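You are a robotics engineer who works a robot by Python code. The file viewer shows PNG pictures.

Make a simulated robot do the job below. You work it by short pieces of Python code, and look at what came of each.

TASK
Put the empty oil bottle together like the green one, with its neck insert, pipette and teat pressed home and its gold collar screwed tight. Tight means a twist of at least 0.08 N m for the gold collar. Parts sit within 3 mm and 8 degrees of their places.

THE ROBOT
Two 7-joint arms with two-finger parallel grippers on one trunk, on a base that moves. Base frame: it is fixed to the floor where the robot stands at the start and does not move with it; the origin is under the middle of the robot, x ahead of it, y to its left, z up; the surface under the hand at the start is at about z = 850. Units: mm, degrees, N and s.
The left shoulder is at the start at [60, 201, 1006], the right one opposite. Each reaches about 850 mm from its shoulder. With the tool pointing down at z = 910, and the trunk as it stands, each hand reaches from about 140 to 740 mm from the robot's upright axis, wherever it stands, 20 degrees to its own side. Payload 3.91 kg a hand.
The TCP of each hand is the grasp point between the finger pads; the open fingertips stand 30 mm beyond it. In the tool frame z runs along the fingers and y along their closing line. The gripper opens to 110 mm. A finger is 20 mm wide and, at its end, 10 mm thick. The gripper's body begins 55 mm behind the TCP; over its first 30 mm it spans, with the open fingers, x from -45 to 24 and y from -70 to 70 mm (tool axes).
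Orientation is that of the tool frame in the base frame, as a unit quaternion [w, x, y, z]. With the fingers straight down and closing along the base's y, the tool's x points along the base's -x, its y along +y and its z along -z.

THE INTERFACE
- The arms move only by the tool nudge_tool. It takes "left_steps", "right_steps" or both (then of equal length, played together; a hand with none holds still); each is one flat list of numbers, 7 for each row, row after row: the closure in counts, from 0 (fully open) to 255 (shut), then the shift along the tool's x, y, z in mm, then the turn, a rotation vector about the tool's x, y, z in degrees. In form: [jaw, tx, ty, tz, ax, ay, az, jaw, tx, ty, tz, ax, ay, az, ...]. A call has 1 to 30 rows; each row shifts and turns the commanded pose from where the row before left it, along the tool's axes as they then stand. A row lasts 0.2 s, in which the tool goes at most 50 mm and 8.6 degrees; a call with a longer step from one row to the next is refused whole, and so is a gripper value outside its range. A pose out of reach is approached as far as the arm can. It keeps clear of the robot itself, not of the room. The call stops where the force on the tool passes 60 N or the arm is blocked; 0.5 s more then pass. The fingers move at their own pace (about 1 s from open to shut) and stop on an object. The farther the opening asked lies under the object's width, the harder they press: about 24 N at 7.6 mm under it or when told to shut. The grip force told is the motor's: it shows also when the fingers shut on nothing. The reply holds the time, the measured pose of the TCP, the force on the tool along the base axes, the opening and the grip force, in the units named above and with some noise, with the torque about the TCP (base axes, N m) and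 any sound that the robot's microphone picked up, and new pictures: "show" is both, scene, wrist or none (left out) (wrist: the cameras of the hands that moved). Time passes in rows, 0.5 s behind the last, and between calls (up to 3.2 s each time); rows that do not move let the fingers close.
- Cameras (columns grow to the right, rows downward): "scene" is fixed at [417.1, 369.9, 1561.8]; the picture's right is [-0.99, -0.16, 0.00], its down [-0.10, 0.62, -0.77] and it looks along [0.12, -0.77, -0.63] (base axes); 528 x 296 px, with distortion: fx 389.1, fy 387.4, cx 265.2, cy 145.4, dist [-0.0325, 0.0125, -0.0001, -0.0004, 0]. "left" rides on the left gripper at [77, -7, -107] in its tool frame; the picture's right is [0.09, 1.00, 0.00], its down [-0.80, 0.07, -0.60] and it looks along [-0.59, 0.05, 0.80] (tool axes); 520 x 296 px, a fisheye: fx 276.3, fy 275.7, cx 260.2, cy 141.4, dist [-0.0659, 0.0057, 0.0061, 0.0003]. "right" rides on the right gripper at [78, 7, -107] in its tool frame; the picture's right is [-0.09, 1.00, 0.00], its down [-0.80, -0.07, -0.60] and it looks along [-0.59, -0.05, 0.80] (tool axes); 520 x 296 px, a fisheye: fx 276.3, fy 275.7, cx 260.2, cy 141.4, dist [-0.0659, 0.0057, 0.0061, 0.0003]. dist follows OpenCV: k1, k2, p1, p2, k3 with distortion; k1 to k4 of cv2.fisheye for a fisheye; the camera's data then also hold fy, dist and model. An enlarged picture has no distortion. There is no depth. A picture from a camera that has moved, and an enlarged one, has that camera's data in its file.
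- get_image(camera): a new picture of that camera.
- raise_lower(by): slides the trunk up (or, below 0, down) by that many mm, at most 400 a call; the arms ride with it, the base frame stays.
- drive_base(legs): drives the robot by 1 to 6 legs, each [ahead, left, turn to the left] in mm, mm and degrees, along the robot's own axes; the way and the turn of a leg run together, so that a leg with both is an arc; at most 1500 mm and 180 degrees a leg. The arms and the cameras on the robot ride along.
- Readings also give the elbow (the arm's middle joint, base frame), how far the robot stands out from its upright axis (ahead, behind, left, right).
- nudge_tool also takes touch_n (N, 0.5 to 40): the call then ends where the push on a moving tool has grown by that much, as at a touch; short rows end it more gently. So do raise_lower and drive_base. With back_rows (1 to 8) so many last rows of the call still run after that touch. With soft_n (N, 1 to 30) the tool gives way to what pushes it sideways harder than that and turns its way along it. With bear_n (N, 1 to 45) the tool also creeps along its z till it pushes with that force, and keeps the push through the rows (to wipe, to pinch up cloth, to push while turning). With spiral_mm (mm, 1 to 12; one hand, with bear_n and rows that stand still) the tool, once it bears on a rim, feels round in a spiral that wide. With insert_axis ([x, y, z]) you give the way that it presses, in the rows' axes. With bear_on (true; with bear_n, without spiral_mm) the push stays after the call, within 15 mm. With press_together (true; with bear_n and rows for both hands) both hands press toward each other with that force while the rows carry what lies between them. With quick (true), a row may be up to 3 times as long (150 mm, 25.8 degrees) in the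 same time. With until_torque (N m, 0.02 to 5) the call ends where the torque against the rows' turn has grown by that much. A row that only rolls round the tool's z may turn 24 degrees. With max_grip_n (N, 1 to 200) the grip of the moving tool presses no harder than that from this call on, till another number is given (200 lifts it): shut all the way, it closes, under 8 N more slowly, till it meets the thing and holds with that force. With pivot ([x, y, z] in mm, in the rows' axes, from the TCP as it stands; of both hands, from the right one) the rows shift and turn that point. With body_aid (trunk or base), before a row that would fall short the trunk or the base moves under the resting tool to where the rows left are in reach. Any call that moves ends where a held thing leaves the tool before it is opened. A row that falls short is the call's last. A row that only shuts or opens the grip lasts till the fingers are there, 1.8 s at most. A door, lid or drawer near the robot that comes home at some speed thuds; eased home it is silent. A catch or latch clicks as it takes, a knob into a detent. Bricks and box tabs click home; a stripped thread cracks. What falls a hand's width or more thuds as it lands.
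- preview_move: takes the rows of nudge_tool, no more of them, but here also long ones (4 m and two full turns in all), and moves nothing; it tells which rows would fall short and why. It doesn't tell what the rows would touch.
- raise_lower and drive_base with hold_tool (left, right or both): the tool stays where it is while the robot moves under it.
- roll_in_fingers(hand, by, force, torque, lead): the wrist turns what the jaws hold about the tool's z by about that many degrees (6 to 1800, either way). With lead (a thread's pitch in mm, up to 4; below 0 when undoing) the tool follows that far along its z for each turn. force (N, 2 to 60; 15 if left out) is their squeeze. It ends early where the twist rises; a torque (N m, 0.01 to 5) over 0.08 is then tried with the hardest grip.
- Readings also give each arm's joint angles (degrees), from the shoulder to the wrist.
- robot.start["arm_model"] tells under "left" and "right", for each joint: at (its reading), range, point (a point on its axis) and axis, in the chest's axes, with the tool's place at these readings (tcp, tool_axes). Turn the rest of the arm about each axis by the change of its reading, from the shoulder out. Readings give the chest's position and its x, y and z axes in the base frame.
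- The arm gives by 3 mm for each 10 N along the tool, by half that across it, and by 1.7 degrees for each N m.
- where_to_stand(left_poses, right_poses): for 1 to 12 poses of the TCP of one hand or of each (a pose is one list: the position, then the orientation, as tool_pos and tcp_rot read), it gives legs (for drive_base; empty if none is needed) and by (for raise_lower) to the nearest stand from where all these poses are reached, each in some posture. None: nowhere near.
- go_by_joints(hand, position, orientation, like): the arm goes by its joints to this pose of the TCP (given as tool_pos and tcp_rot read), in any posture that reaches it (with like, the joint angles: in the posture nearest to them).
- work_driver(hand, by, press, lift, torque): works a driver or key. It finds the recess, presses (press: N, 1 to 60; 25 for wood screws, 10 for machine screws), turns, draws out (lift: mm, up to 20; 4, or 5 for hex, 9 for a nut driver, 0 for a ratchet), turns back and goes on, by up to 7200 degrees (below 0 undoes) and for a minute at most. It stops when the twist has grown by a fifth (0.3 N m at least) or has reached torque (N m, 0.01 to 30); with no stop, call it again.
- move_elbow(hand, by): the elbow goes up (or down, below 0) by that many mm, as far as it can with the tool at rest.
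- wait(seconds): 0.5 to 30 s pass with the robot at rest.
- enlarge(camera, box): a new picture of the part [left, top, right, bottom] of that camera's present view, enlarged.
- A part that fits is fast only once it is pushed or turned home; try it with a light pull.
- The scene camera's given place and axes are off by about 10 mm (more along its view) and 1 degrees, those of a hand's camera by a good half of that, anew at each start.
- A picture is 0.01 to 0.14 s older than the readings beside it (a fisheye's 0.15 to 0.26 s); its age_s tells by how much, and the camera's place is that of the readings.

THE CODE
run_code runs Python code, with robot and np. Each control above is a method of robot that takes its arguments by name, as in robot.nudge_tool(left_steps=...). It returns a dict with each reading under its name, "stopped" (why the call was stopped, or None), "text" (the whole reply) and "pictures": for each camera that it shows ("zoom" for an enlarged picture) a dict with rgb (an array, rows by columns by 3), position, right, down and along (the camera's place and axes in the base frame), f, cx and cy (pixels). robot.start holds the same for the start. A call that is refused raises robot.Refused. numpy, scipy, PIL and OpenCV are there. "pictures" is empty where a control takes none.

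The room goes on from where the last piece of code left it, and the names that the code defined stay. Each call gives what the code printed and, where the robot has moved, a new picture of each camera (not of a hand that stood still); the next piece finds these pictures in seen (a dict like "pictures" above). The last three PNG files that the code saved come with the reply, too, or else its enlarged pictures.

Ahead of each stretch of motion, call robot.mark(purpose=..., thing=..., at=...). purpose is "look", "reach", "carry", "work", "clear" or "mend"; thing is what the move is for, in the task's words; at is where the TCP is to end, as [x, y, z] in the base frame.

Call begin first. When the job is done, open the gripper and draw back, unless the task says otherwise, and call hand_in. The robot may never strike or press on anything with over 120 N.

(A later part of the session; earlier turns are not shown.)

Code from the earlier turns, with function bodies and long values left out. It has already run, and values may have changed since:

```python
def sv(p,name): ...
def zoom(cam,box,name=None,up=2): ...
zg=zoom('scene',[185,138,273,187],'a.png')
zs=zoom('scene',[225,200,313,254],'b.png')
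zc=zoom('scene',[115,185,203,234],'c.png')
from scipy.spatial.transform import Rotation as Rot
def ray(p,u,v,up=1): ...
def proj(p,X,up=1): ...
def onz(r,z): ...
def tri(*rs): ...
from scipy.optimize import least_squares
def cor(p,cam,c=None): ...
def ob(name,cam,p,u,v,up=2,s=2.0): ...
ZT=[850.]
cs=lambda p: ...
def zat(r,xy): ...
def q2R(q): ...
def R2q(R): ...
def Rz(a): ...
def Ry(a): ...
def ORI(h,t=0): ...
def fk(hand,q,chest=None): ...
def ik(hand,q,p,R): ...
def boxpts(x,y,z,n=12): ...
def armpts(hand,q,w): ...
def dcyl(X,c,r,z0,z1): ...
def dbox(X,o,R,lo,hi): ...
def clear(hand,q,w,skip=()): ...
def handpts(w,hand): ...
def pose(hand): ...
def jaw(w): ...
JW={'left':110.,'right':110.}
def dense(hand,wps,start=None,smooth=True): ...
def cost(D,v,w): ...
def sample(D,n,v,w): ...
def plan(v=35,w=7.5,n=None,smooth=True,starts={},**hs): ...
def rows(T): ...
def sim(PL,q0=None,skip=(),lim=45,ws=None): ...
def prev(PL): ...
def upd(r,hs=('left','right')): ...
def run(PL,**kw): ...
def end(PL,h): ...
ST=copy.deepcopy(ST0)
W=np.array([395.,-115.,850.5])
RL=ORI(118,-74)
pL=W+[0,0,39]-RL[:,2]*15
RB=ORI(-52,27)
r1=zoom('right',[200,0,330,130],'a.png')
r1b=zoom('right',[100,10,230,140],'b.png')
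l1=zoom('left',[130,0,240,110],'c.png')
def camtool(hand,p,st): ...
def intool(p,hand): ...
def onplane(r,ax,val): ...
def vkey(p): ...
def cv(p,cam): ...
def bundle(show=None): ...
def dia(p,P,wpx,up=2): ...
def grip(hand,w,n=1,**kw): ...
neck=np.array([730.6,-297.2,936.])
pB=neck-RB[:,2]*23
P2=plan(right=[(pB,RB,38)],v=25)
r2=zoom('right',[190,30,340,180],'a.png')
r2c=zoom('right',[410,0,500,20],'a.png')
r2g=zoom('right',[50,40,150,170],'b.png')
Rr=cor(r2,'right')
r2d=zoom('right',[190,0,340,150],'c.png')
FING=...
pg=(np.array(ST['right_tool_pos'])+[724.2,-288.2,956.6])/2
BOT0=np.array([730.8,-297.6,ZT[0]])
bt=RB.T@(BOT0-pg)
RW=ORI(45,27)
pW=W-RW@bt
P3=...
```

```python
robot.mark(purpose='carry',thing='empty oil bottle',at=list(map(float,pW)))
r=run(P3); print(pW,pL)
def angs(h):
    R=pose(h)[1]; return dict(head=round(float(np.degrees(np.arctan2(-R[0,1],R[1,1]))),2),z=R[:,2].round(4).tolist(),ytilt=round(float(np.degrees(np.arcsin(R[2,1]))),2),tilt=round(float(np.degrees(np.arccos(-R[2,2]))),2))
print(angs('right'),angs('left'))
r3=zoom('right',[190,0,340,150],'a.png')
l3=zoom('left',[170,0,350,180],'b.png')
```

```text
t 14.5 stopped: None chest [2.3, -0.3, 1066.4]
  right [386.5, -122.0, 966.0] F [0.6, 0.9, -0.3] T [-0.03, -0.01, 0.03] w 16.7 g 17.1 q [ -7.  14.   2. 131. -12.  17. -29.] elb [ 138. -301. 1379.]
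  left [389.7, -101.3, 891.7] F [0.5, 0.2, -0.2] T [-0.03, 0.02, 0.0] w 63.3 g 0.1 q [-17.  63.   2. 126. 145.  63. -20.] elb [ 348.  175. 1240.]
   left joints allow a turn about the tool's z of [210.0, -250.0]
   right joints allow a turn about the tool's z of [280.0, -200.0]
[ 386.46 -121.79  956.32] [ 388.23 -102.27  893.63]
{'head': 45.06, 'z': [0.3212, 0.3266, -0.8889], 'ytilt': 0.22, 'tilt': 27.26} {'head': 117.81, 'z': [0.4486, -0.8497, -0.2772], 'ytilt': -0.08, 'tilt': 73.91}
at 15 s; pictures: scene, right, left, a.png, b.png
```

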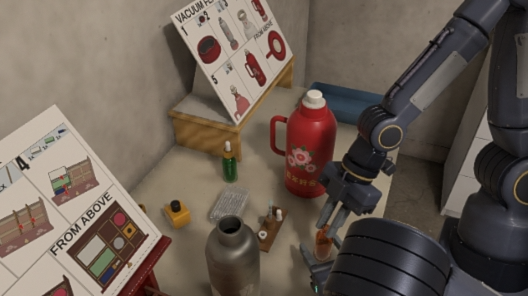

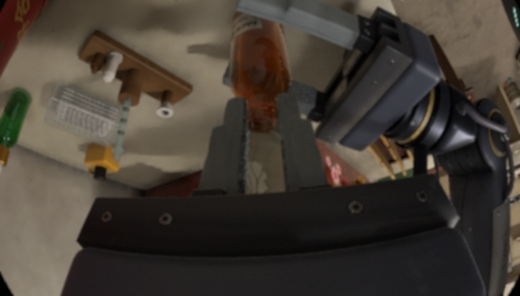

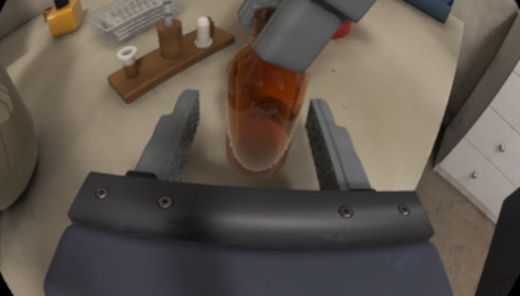

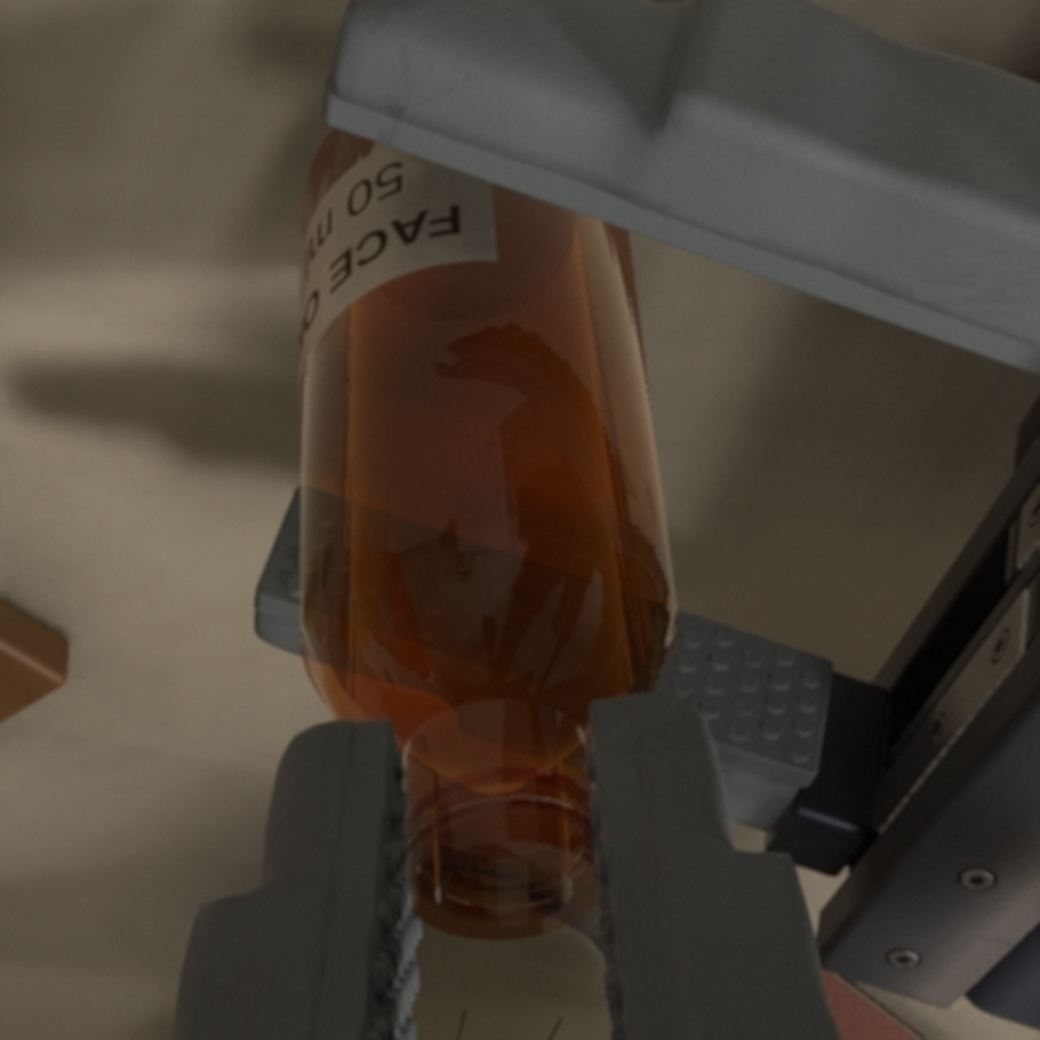

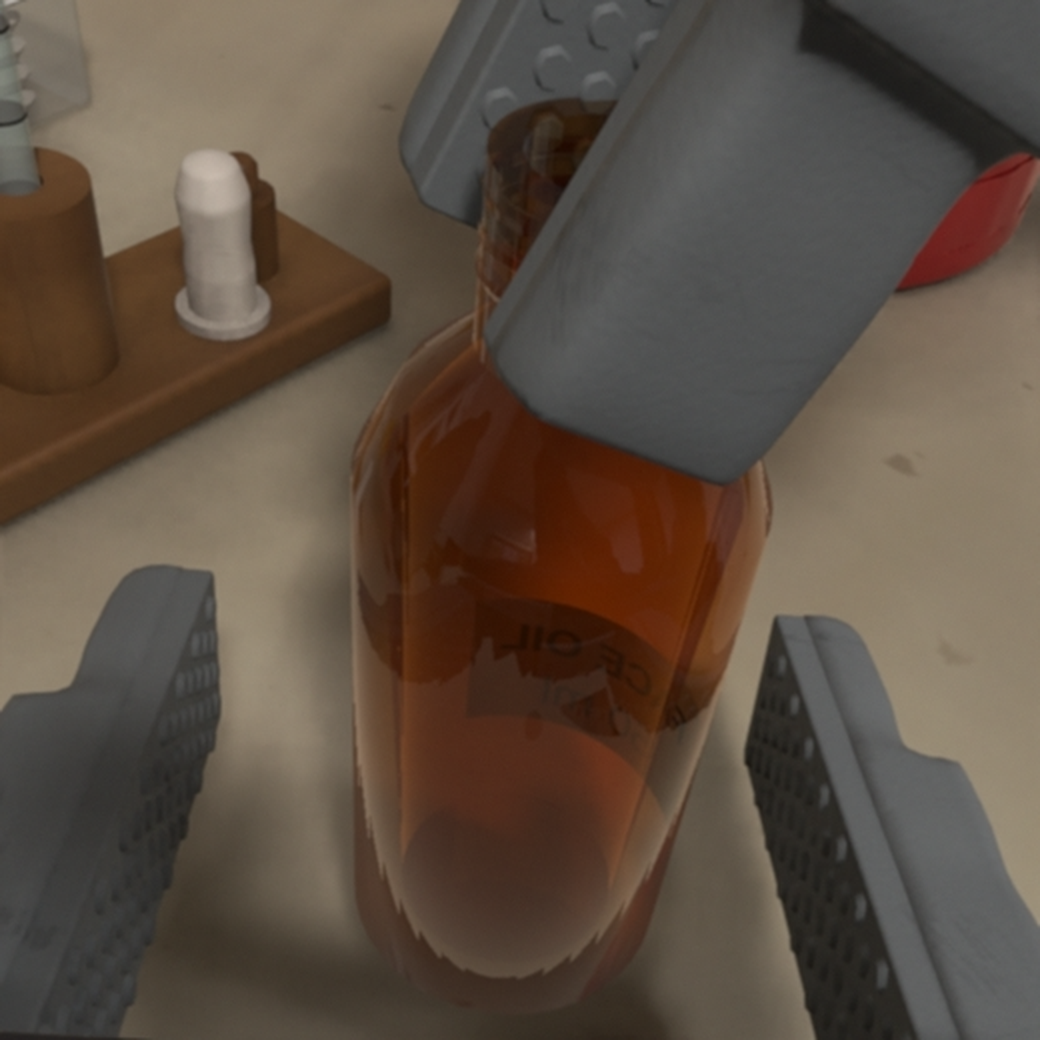

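```python
FING+=[('left',l3,212,571,1,-32.4),('left',l3,777,617,1,32.4),('left',l3,745,757,-1,32.4)]
LT=cor(intool(l3,'left'),'left')
def mid(p,a,b,up=2):
    o,d1=ray(p,*a,up);_,d2=ray(p,*b,up); d=d1+d2; return o,d/np.linalg.norm(d),np.arccos(d1@d2)/2
for a,b in (((351,470),(772,510)),((355,870),(660,895))):
    o,d,al=mid(LT,a,b); print(o+d*18.6/np.sin(al))
print(onplane(ray(LT,212,571,2),2,30),onplane(ray(LT,777,617,2),2,30))
print('from poses',pose('left')[1].T@(pose('right')[0]+pose('right')[1]@bt-pose('left')[0]))
r3s=zoom('right',[75,25,205,165],'a.png')
l3s=zoom('left',[105,0,235,100],'b.png')
```

```text
[32.87  3.6   5.05]
[-23.72   3.67  19.32]
[  9.57 -32.6   30.  ] [ 9.58 31.92 30.  ]
from poses [-26.29   1.47  22.42]
at 15 s; pictures: a.png, b.png
```

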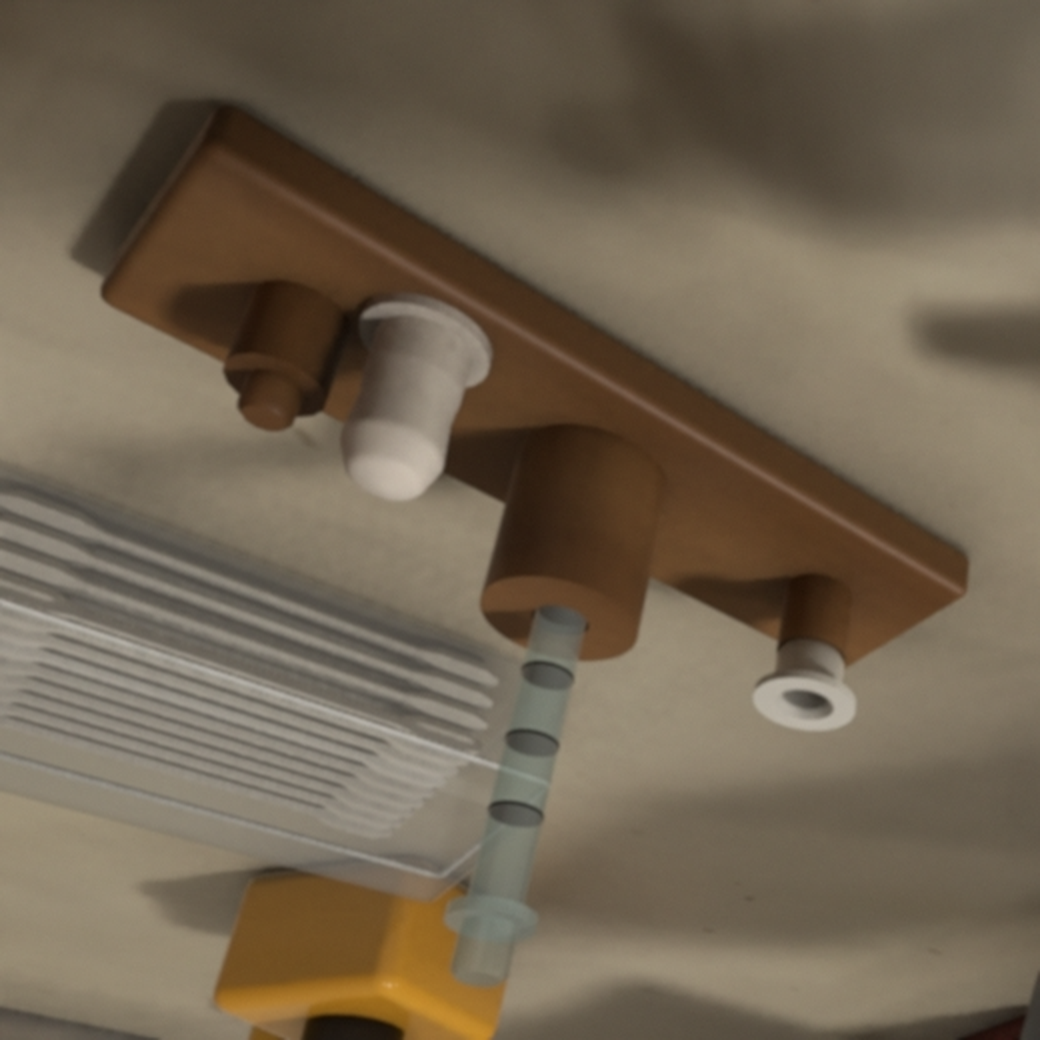

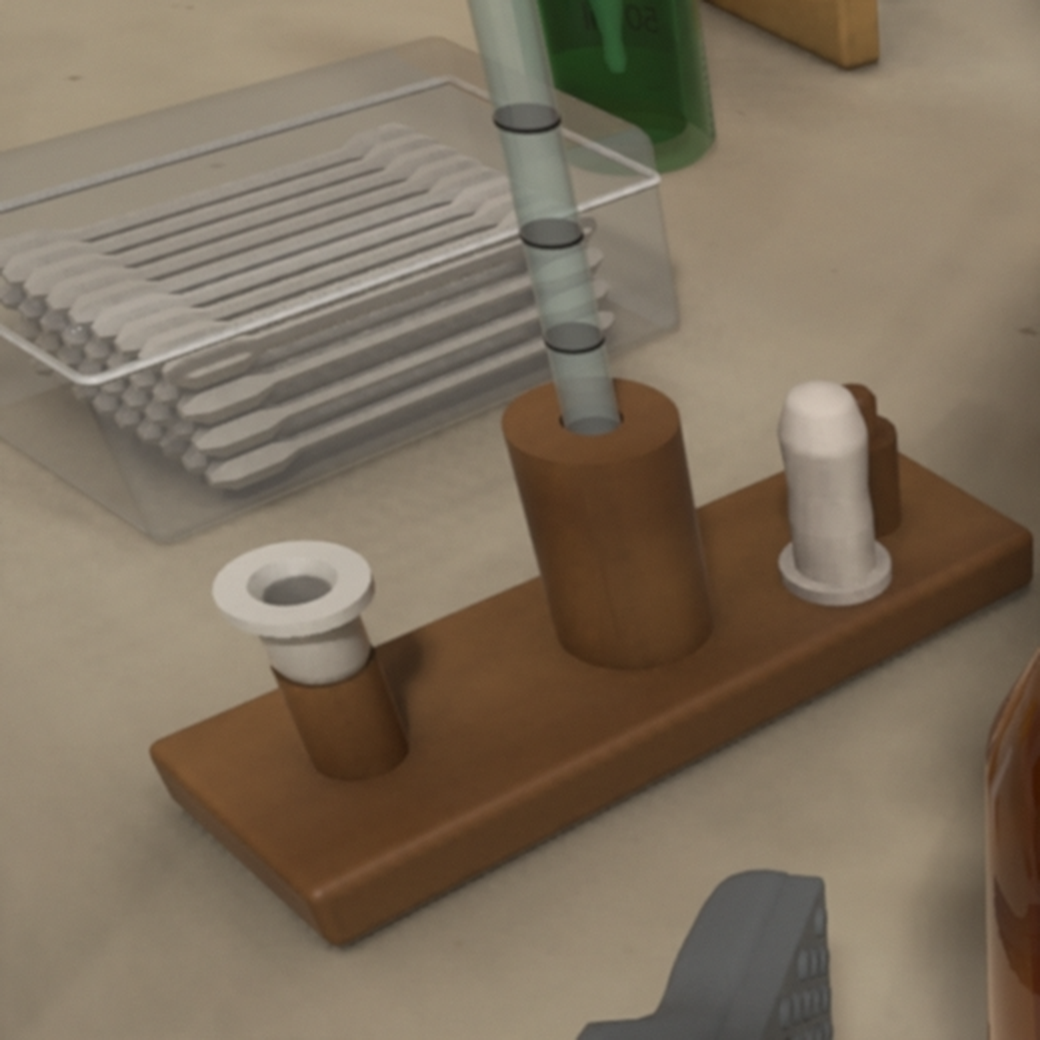

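```python
def relrows(hand,steps,R=None,w=None):
    R=pose(hand)[1] if R is None else R; w=JW[hand] if w is None else w
    out=[]
    for s in steps: out+=[jaw(w)]+[float(x) for x in R.T@np.array(s,float)]+[0,0,0]
    return out
def rel(hand,steps,R=None,w=None,**kw):
    r=robot.nudge_tool(**{hand+'_steps':relrows(hand,steps,R,w)},**kw)
    if w is not None: JW[hand]=w
    upd(r); return r
d=-3.8*RL[:,1]
r=rel('right',[d*0.6+[0,0,-3],d*0.4+[0,0,-3]]+[[0,0,-1]]*7,R=RW,touch_n=2.5)
l4=zoom('left',[170,0,350,180],'b.png')
```

```text
t 16.5 stopped: stopped in row 7 (right hand): the force on the tool changed by as much as was asked; the commanded pose now lies on the row's line, as far along as the tool got chest [2.2, -0.3, 1066.4]
  left [389.7, -101.8, 892.0] F [0.7, 0.3, 0.1] T [0.0, -0.03, 0.01] w 63.3 g 0.1 q [-17.  63.   2. 126. 145.  63. -20.] elb [ 348.  173. 1243.]
  right [388.8, -121.4, 956.7] F [0.3, 0.1, 1.2] T [-0.01, -0.02, -0.02] w 16.7 g 17.0 q [ -7.  16.   2. 131. -12.  15. -29.] elb [ 154. -300. 1373.]
   right joints allow a turn about the tool's z of [280.0, -200.0]
   stopped in row 7 (right hand) the force on the tool changed by as much as was asked; the commanded pose now lies on the row's line, as far along as the tool got
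at 17 s; pictures: scene, right, b.png
```

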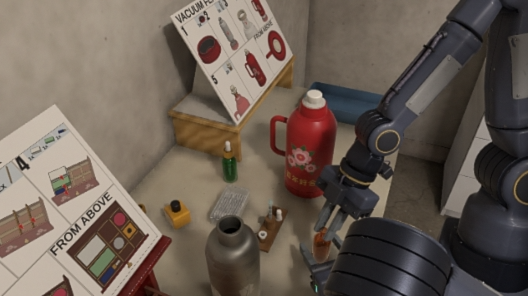

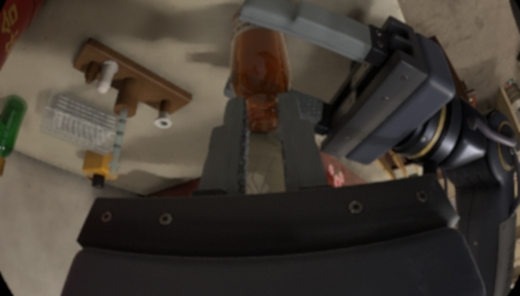

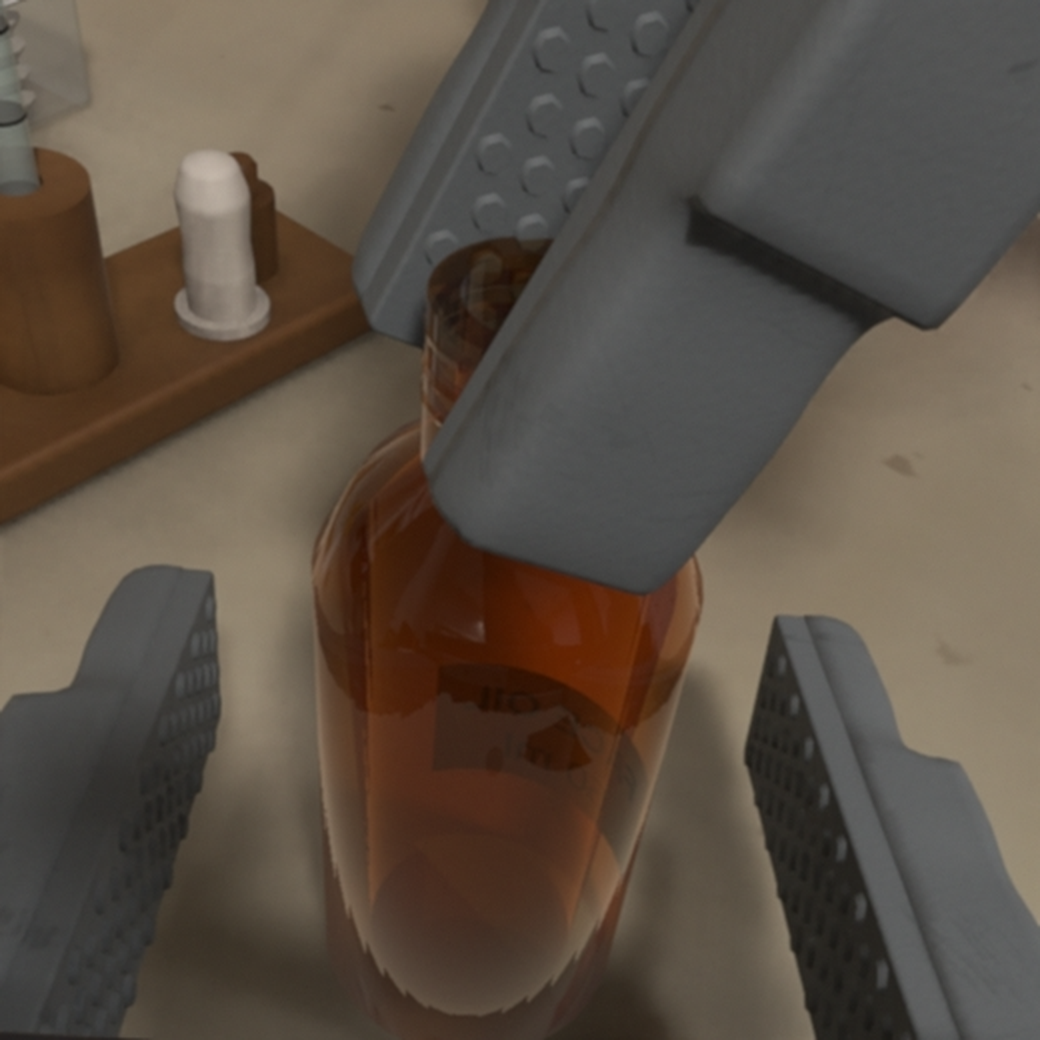

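```python
robot.mark(purpose='reach',thing='empty oil bottle',at=list(map(float,pose('left')[0])))
r=grip('left',0,max_grip_n=30); upd(r)
ob('ins','right',r3s,804,703);ob('sock','right',r3s,561,618);ob('pipfl','right',r3s,491,921,s=3);ob('teat_fl','right',r3s,425,346,s=3);ob('teat_top','right',r3s,387,476,s=5)
ob('pl2','right',r3s,206,148,s=4);ob('pl3','right',r3s,102,293,s=4);ob('pl1','right',r3s,964,591,s=4)
ob('peg','right',r3s,266,412,s=3);ob('peg','left',l1,823,491,s=3);ob('peg','scene',zs,617,80,s=3)
ob('ins','left',l3s,293,583);ob('sock','left',l3s,591,420);ob('teat_fl','left',l3s,835,563);ob('pl1','left',l3s,320,896,s=4);ob('pl2','left',l3s,1031,535,s=4);ob('teat_top','left',l3s,819,394,s=5)
ob('m3','left',l3s,527,117);ob('m3','right',r3s,516,814);ob('m3','left',l1,548,293);ob('m3','scene',zs,541,82)
PT=bundle(show=['ins','sock','teat_fl','teat_top','pipfl','peg','m3','coltop'])
RI=ORI(60,0); pI=PT['ins']+[0,0,26]
p0,Ra=pose('right')
JW['right']=32
P5=plan(right=[(p0+[0,0,22],ORI(46,24),32),([460,-112,985],ORI(54,8),32),(pI+[0,0,25],RI,32)],v=30)
sim(P5,ws={'left':37}); prev(P5); JW['right']=0
```

```text
t 17.9 stopped: None chest [2.1, -0.3, 1066.5]
  left [390.0, -101.8, 892.6] F [1.1, -1.2, 3.5] T [0.0, -0.01, 0.04] w 36.1 g 24.0 q [-17.  63.   2. 126. 145.  63. -20.] elb [ 348.  173. 1243.]
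   left_mean force [0.27, -0.37, 1.14]
   right_mean force [0.19, 0.48, 1.23]
   left joints allow a turn about the tool's z of [210.0, -250.0]
t 17.9 stopped: None chest [2.1, -0.3, 1066.5]
  left [390.0, -101.8, 892.6] F [1.1, -1.2, 3.5] T [0.0, -0.01, 0.04] w 36.1 g 24.0 q [-17.  63.   2. 126. 145.  63. -20.] elb [ 348.  173. 1243.]
  right [388.7, -121.3, 956.6] F [-0.9, 0.8, 1.6] T [-0.02, -0.01, 0.04] w 16.7 g 16.6 q [ -7.  16.   1. 131. -12.  15. -28.] elb [ 154. -300. 1373.]
   left_mean force [0.27, -0.37, 1.14]
   right_mean force [0.19, 0.48, 1.23]
   left joints allow a turn about the tool's z of [210.0, -250.0]
ins [ 520.52 -128.82  883.24] [[-0.2, 0.3], [-1.4, 1.5], [-0.3, 1.6], [0.1, 1.3], [2.1, -0.3], [0.7, -1.0]]
teat_top [ 495.73 -197.38  886.25] [[1.8, 2.5], [0.7, -0.7], [-0.2, -1.2], [-2.8, 2.9], [0.2, 2.5]]
pipfl [ 510.89 -170.31  940.2 ] [[0.6, -1.1], [-0.2, -1.9], [-0.9, 1.8], [-1.1, 1.9]]
pl1 [ 505.6  -107.5   857.67] [[-0.3, -0.9], [-7.8, 0.6], [0.1, -2.6], [-2.5, 0.8], [2.6, -2.4], [-0.7, -0.4]]
sock [ 511.14 -170.44  888.72] [[-0.2, -0.5], [-0.0, -1.0], [0.2, -0.0], [0.2, 0.3], [0.2, 1.1]]
teat_fl [ 495.9  -197.55  861.11] [[0.1, -0.7], [-0.9, -0.9], [1.0, -1.2], [1.1, -2.0], [-0.3, -0.4]]
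coltop [ 820.05 -168.24  868.06] [[0.2, 0.5], [1.0, 1.4]]
peg [ 501.39 -212.17  878.76] [[-1.9, 1.6], [-0.7, 1.3], [1.9, 1.8]]
m3 [ 511.08 -170.36  923.27] [[-0.2, 0.1], [-1.1, 1.6], [0.3, 0.8], [0.5, 0.9]]
{'scene': array([-5.19, 10.81, -4.03, -0.26, -1.04, -0.38]), 'left': array([ 2.2 ,  0.07, -3.26, -0.12,  0.36, -0.01]), 'right': array([-1.09,  0.08, -1.16,  0.3 , -0.36,  0.18])} [np.float64(849.6795540055638)] 33.76873304842013
rows 8 near: {('right', 'steel'): (39, 'box', 7), ('right', 'stand'): (20, 'finger', 8)} arm-arm (18, 'finger', 'finger', 0)
   right q [-12.  43.  -2.  87. -23.  56. -35.] elbow [ 287. -239. 1315.]
every row is in reach
at 18 s; pictures: scene, left
```

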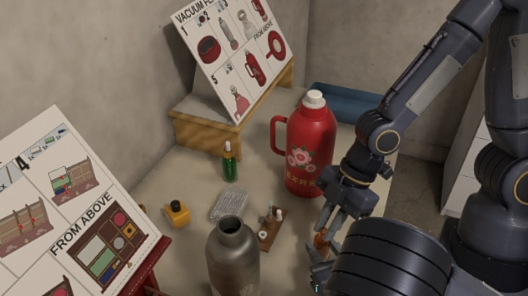

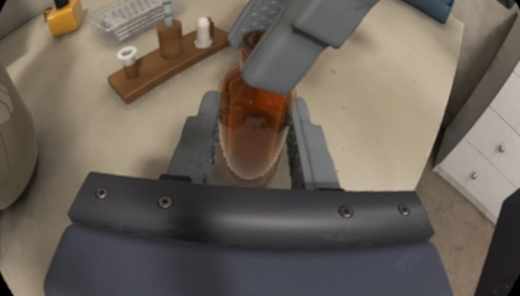

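```python
def openrun(hand,w,wps,v=30,ww=7.5,**kw):
    JW[hand]=w; PL=plan(**{hand:wps},v=v,w=ww)
    r=robot.nudge_tool(**{hand+'_steps':[jaw(w),0,0,0,0,0,0]+rows(PL[hand])},**kw); JW[hand]=PL[hand][2][-1]; upd(r); return r
robot.mark(purpose='reach',thing='neck insert',at=list(map(float,pI)))
r=openrun('right',32,[(p0+[0,0,28],ORI(46,24),32),([460,-112,990],ORI(54,8),32),(pI+[0,0,22],RI,32)])
print(pI+[0,0,22],angs('right'))
r5=zoom('right',[205,35,315,145],'a.png')
l5=zoom('left',[215,0,315,100],'b.png')
l5s=zoom('left',[70,0,190,100],'c.png')
```

```text
t 20.8 stopped: None chest [2.8, -0.1, 1066.4]
  left [389.7, -101.4, 892.5] F [0.6, 0.0, 2.8] T [-0.1, 0.0, 0.01] w 36.1 g 24.2 q [-17.  63.   2. 127. 145.  63. -20.] elb [ 348.  173. 1243.]
  right [520.1, -129.3, 931.4] F [-1.0, 0.6, 0.3] T [0.0, 0.02, 0.0] w 31.7 g 0.0 q [-13.  43.  -1.  88. -23.  56. -34.] elb [ 287. -241. 1316.]
   right joints allow a turn about the tool's z of [260.0, -160.0]
[ 520.52 -128.82  931.24] {'head': 59.75, 'z': [-0.0032, -0.0065, -1.0], 'ytilt': -0.03, 'tilt': 0.41}
at 21 s; pictures: scene, right, a.png, b.png, c.png
```

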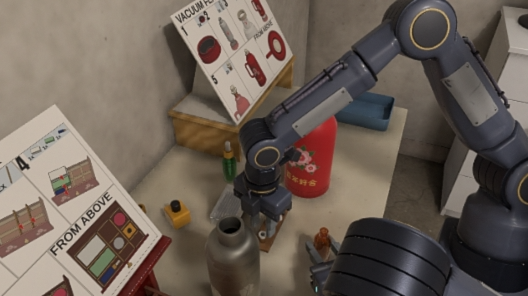

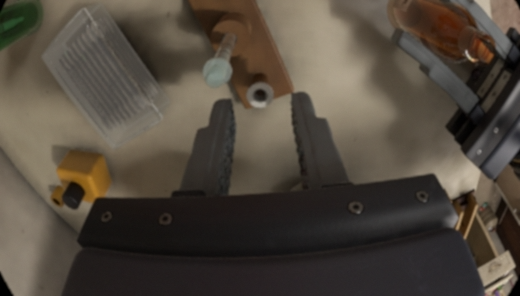

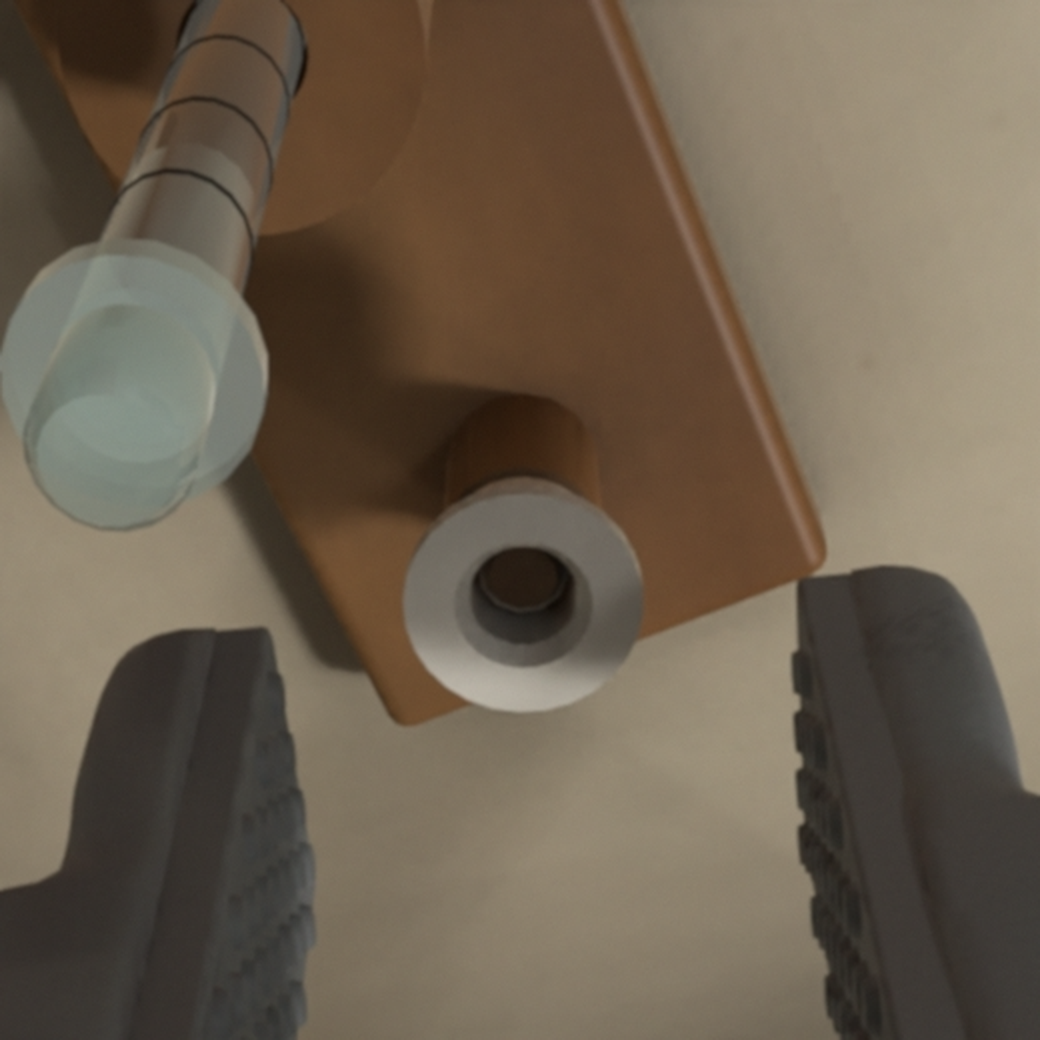

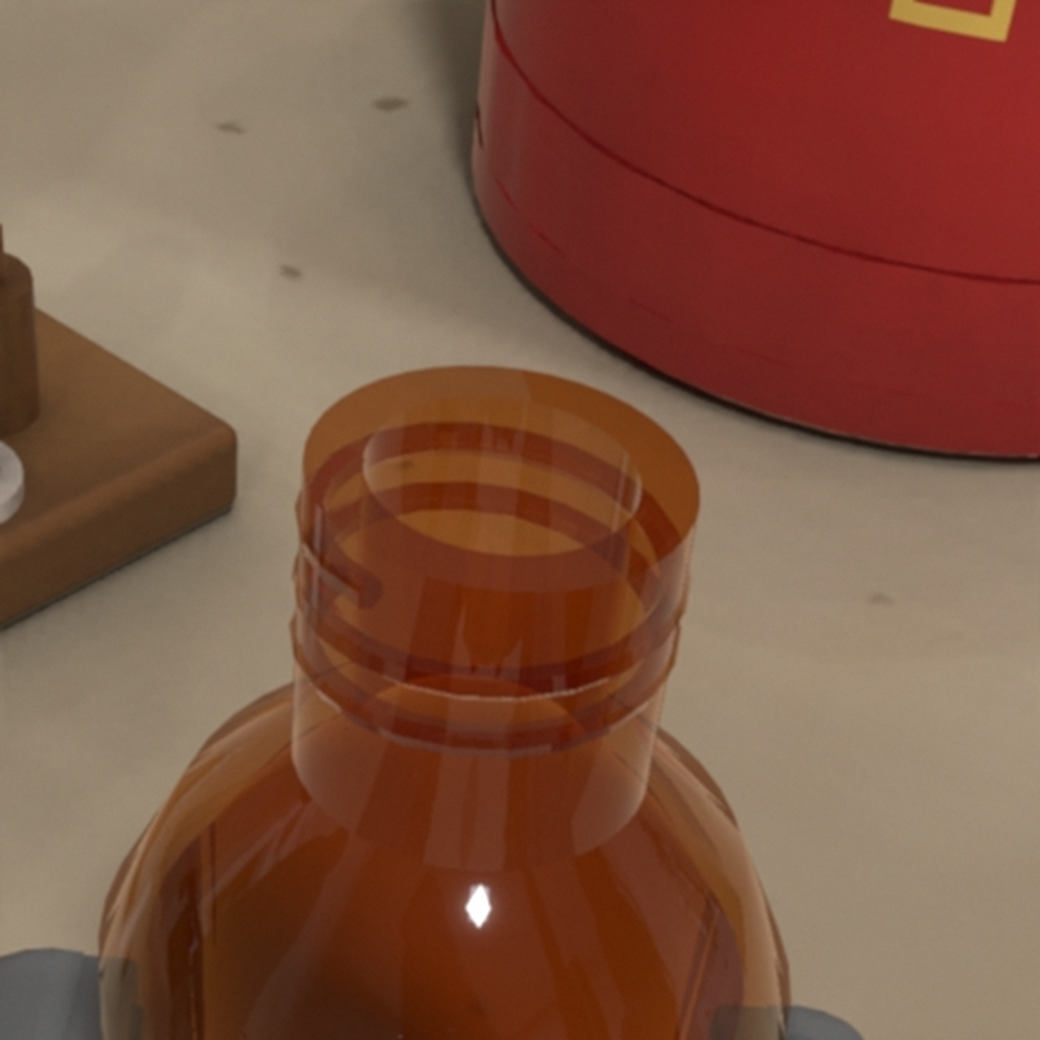

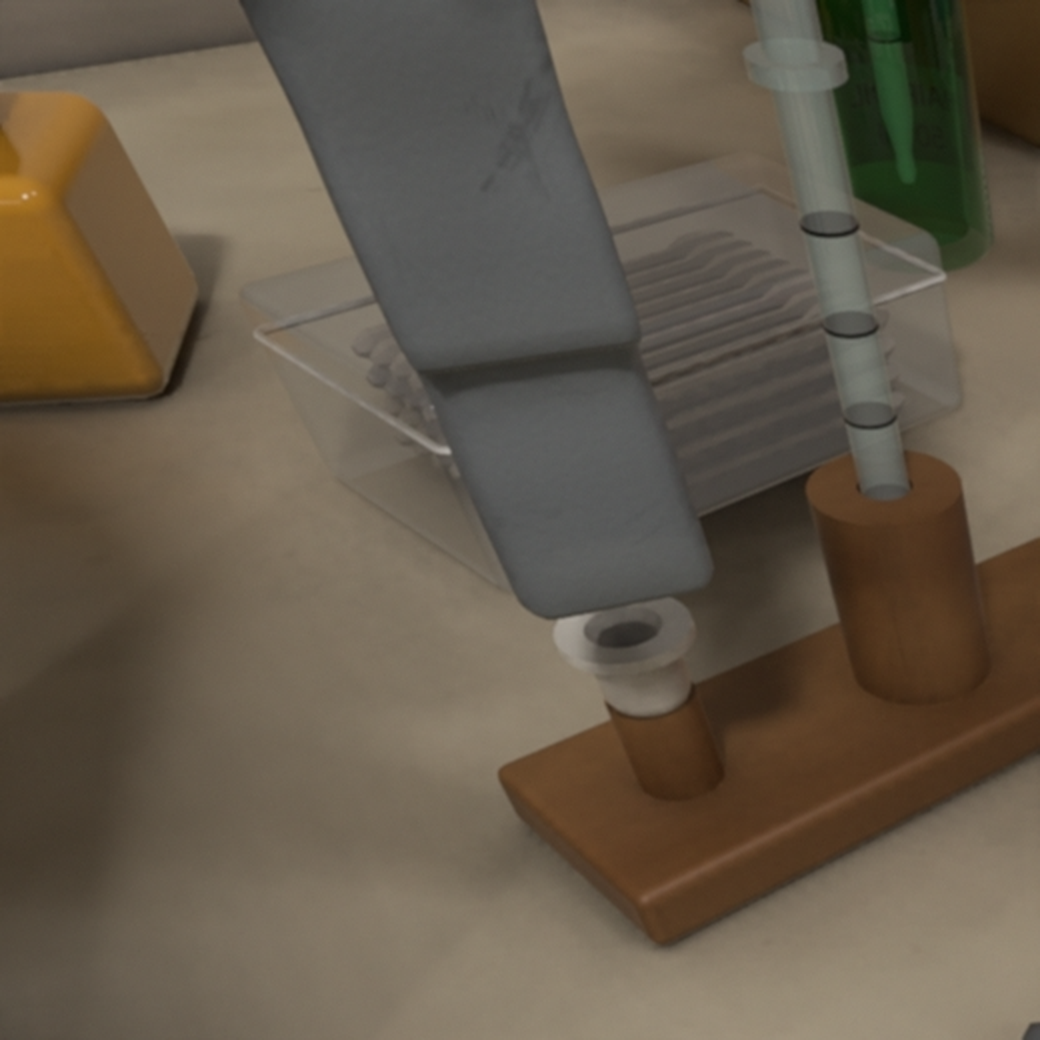

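```python
r5b=zoom('right',[435,10,515,90],'a.png')
s5=zoom('scene',[285,215,365,260],'b.png')
r5c=zoom('right',[35,160,105,230],'c.png')
def circfit(p,pts,rad,x0,n=(0,0,1),up=2,fixz=None):
    n=np.array(n,float); rs=[ray(p,u,v,up) for u,v in pts]
    def f(x):
        c=x[:3] if fixz is None else np.r_[x[:2],fixz]; R_=rad if fixz is None else x[2]
        return [np.linalg.norm(o+d*((c-o)@n)/(d@n)-c)-R_ for o,d in rs]
    s=least_squares(f,np.array(x0,float) if fixz is None else np.r_[x0[:2],rad]); return s.x,np.round(s.fun,2)
RT5=cor(intool(r5,'right'),'right')
print('corners',onplane(ray(RT5,268,628,2),2,30),onplane(ray(RT5,799,579,2),2,30))
print('insert in tool',circfit(RT5,[(404,603),(644,603),(524,712),(524,493)],8.75,[0,0,48]))
for z in (46,47,48,49): print(z,onplane(ray(RT5,524,603,2),2,z))
print(tri(ray(cor(r5,'right'),524,603,2),ray(cor(l5s,'left'),622,629,2)))
print('neck',circfit(cor(l5,'left'),[(304,462),(700,495),(480,366),(520,591)],8.75,[398,-114,941]), circfit(cor(l5,'left'),[(363,462),(642,490),(490,397),(512,556)],6,[398,-114,941],fixz=941))
```

```text
corners [  9.17 -16.93  30.  ] [ 9.39 16.7  30.  ]
insert in tool (array([-1.34, -1.62, 50.97]), array([-0.03, -0.03,  0.03,  0.03]))
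46 [ 1.37 -1.36 46.  ]
47 [ 0.87 -1.41 47.  ]
48 [ 0.37 -1.45 48.  ]
49 [-0.13 -1.5  49.  ]
(array([ 521.28, -129.68,  883.64]), [0.4, 0.4])
neck (array([ 395.66, -114.43,  941.61]), array([-0.01, -0.  ,  0.  ,  0.01])) (array([ 396.06, -115.29,    6.25]), array([-0.02, -0.02,  0.02,  0.02]))
at 21 s; pictures: a.png, b.png, c.png
```

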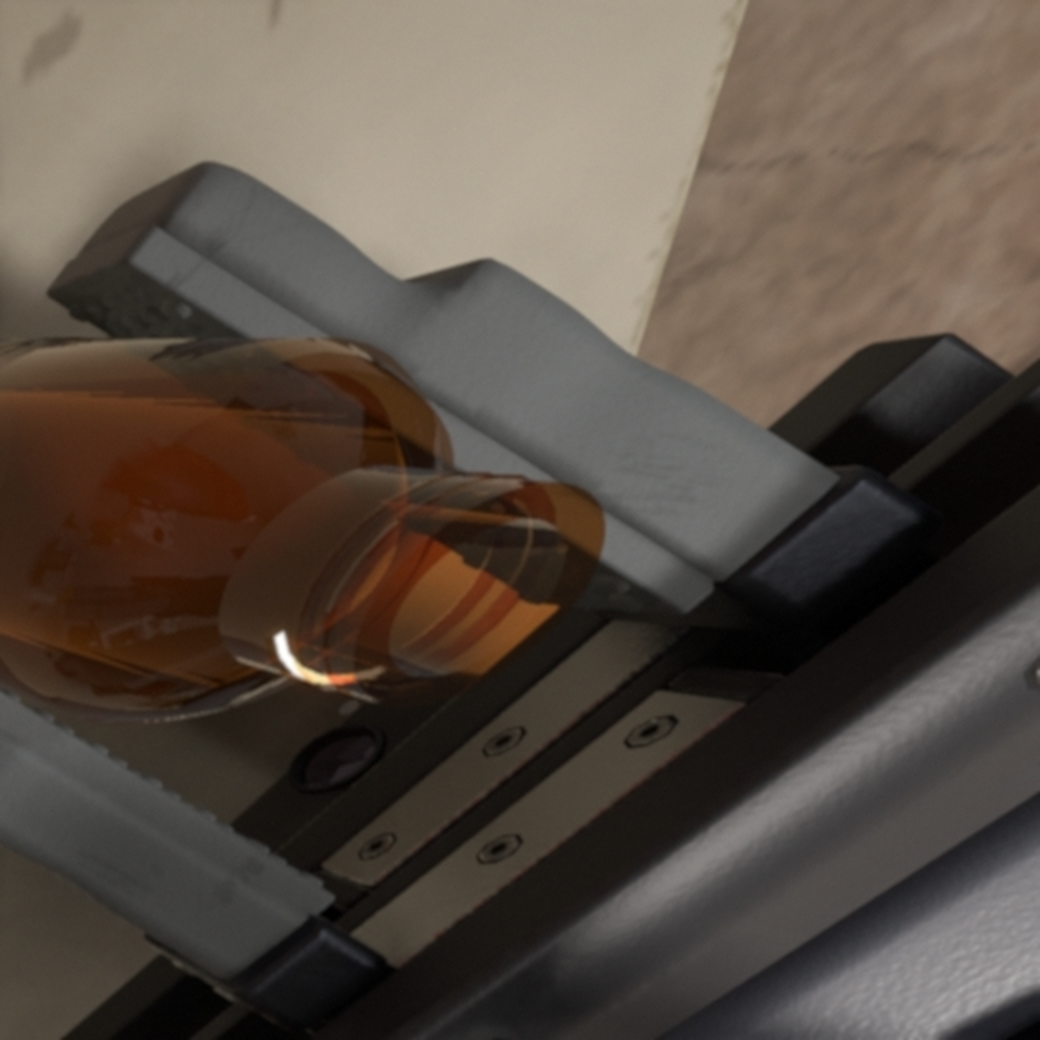

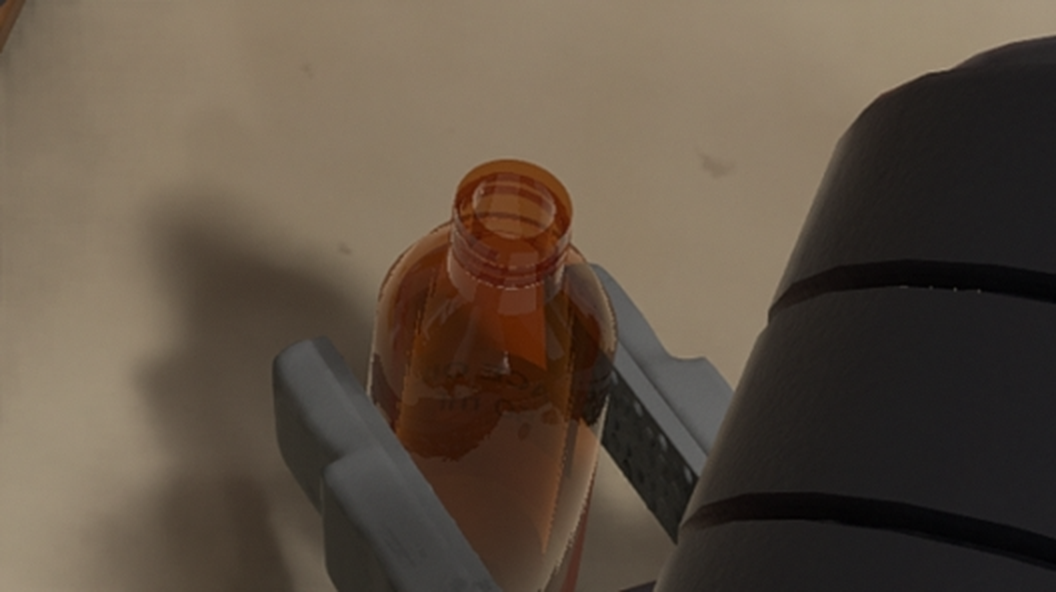

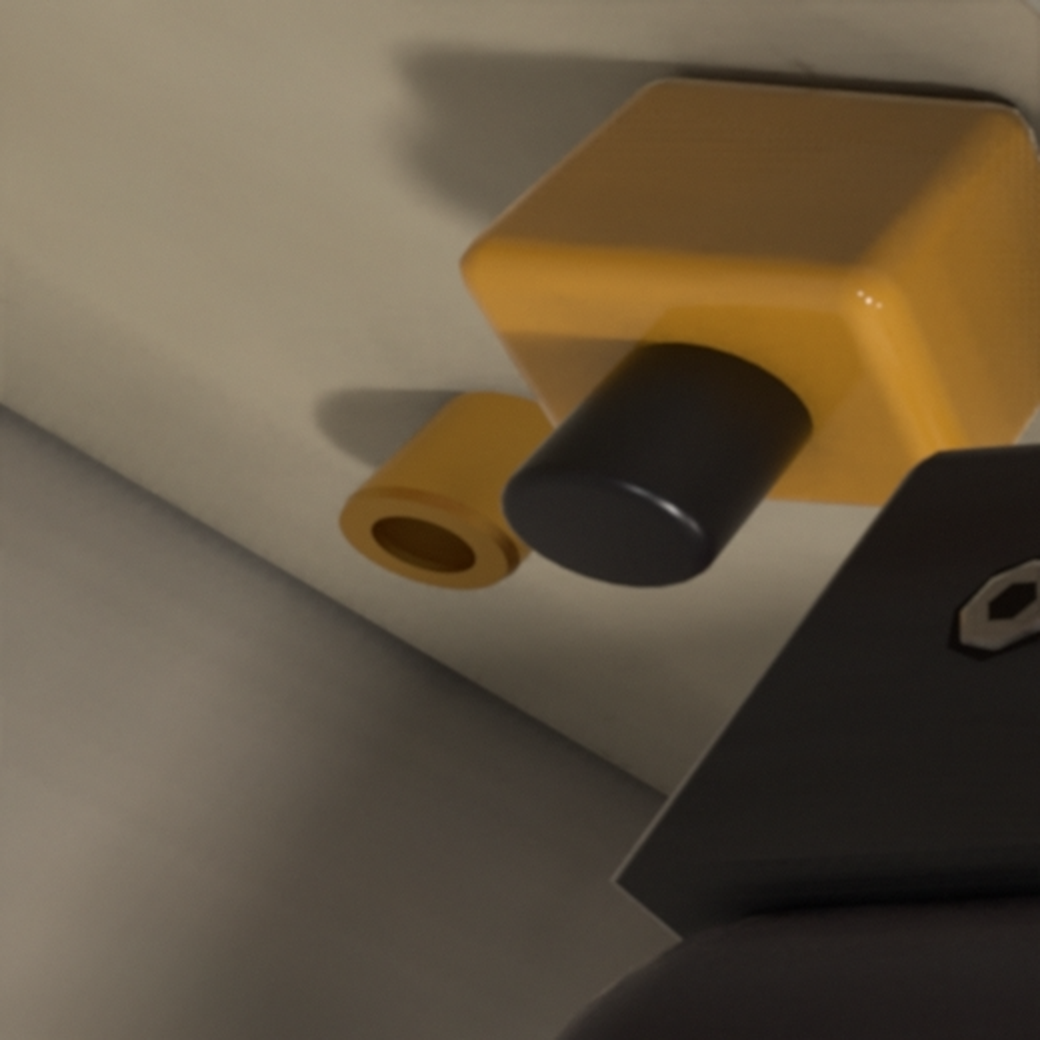

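```python
def trel(hand,steps,w=None,**kw):
    w=JW[hand] if w is None else w; out=[]
    for s in steps: out+=[jaw(w)]+[float(x) for x in s]+[0.]*(6-len(s))
    r=robot.nudge_tool(**{hand+'_steps':out},**kw); JW[hand]=w; upd(r); return r
def rotfix(hand,Rt): return np.degrees(Rot.from_matrix(pose(hand)[1].T@Rt).as_rotvec())
rf=rotfix('right',RI)*0.7; print(rf)
r=trel('right',[[0.15,-0.7,7,*(rf/2)],[0.15,-0.65,8,*(rf/2)],[0,0,4.5],[0,0,2]],w=26)
print(angs('right'))
r6=zoom('right',[215,65,305,155],'a.png')
l6=zoom('left',[90,15,180,100],'b.png')
```

```text
[-0.02 -0.29 -0.18]
t 21.9 stopped: None chest [2.7, -0.1, 1066.4]
  left [389.7, -101.4, 892.5] F [-0.2, -0.2, 3.3] T [-0.07, 0.01, 0.0] w 36.1 g 24.2 q [-17.  63.   2. 127. 145.  63. -20.] elb [ 348.  173. 1243.]
  right [521.2, -128.5, 910.2] F [0.4, 1.0, -0.3] T [0.0, 0.02, -0.01] w 25.7 g 0.1 q [-11.  46.  -2.  88. -24.  52. -34.] elb [ 298. -236. 1307.]
   right joints allow a turn about the tool's z of [260.0, -160.0]
{'head': 59.9, 'z': [0.0007, 0.0027, -1.0], 'ytilt': 0.04, 'tilt': 0.16}
at 22 s; pictures: scene, right, a.png, b.png
```

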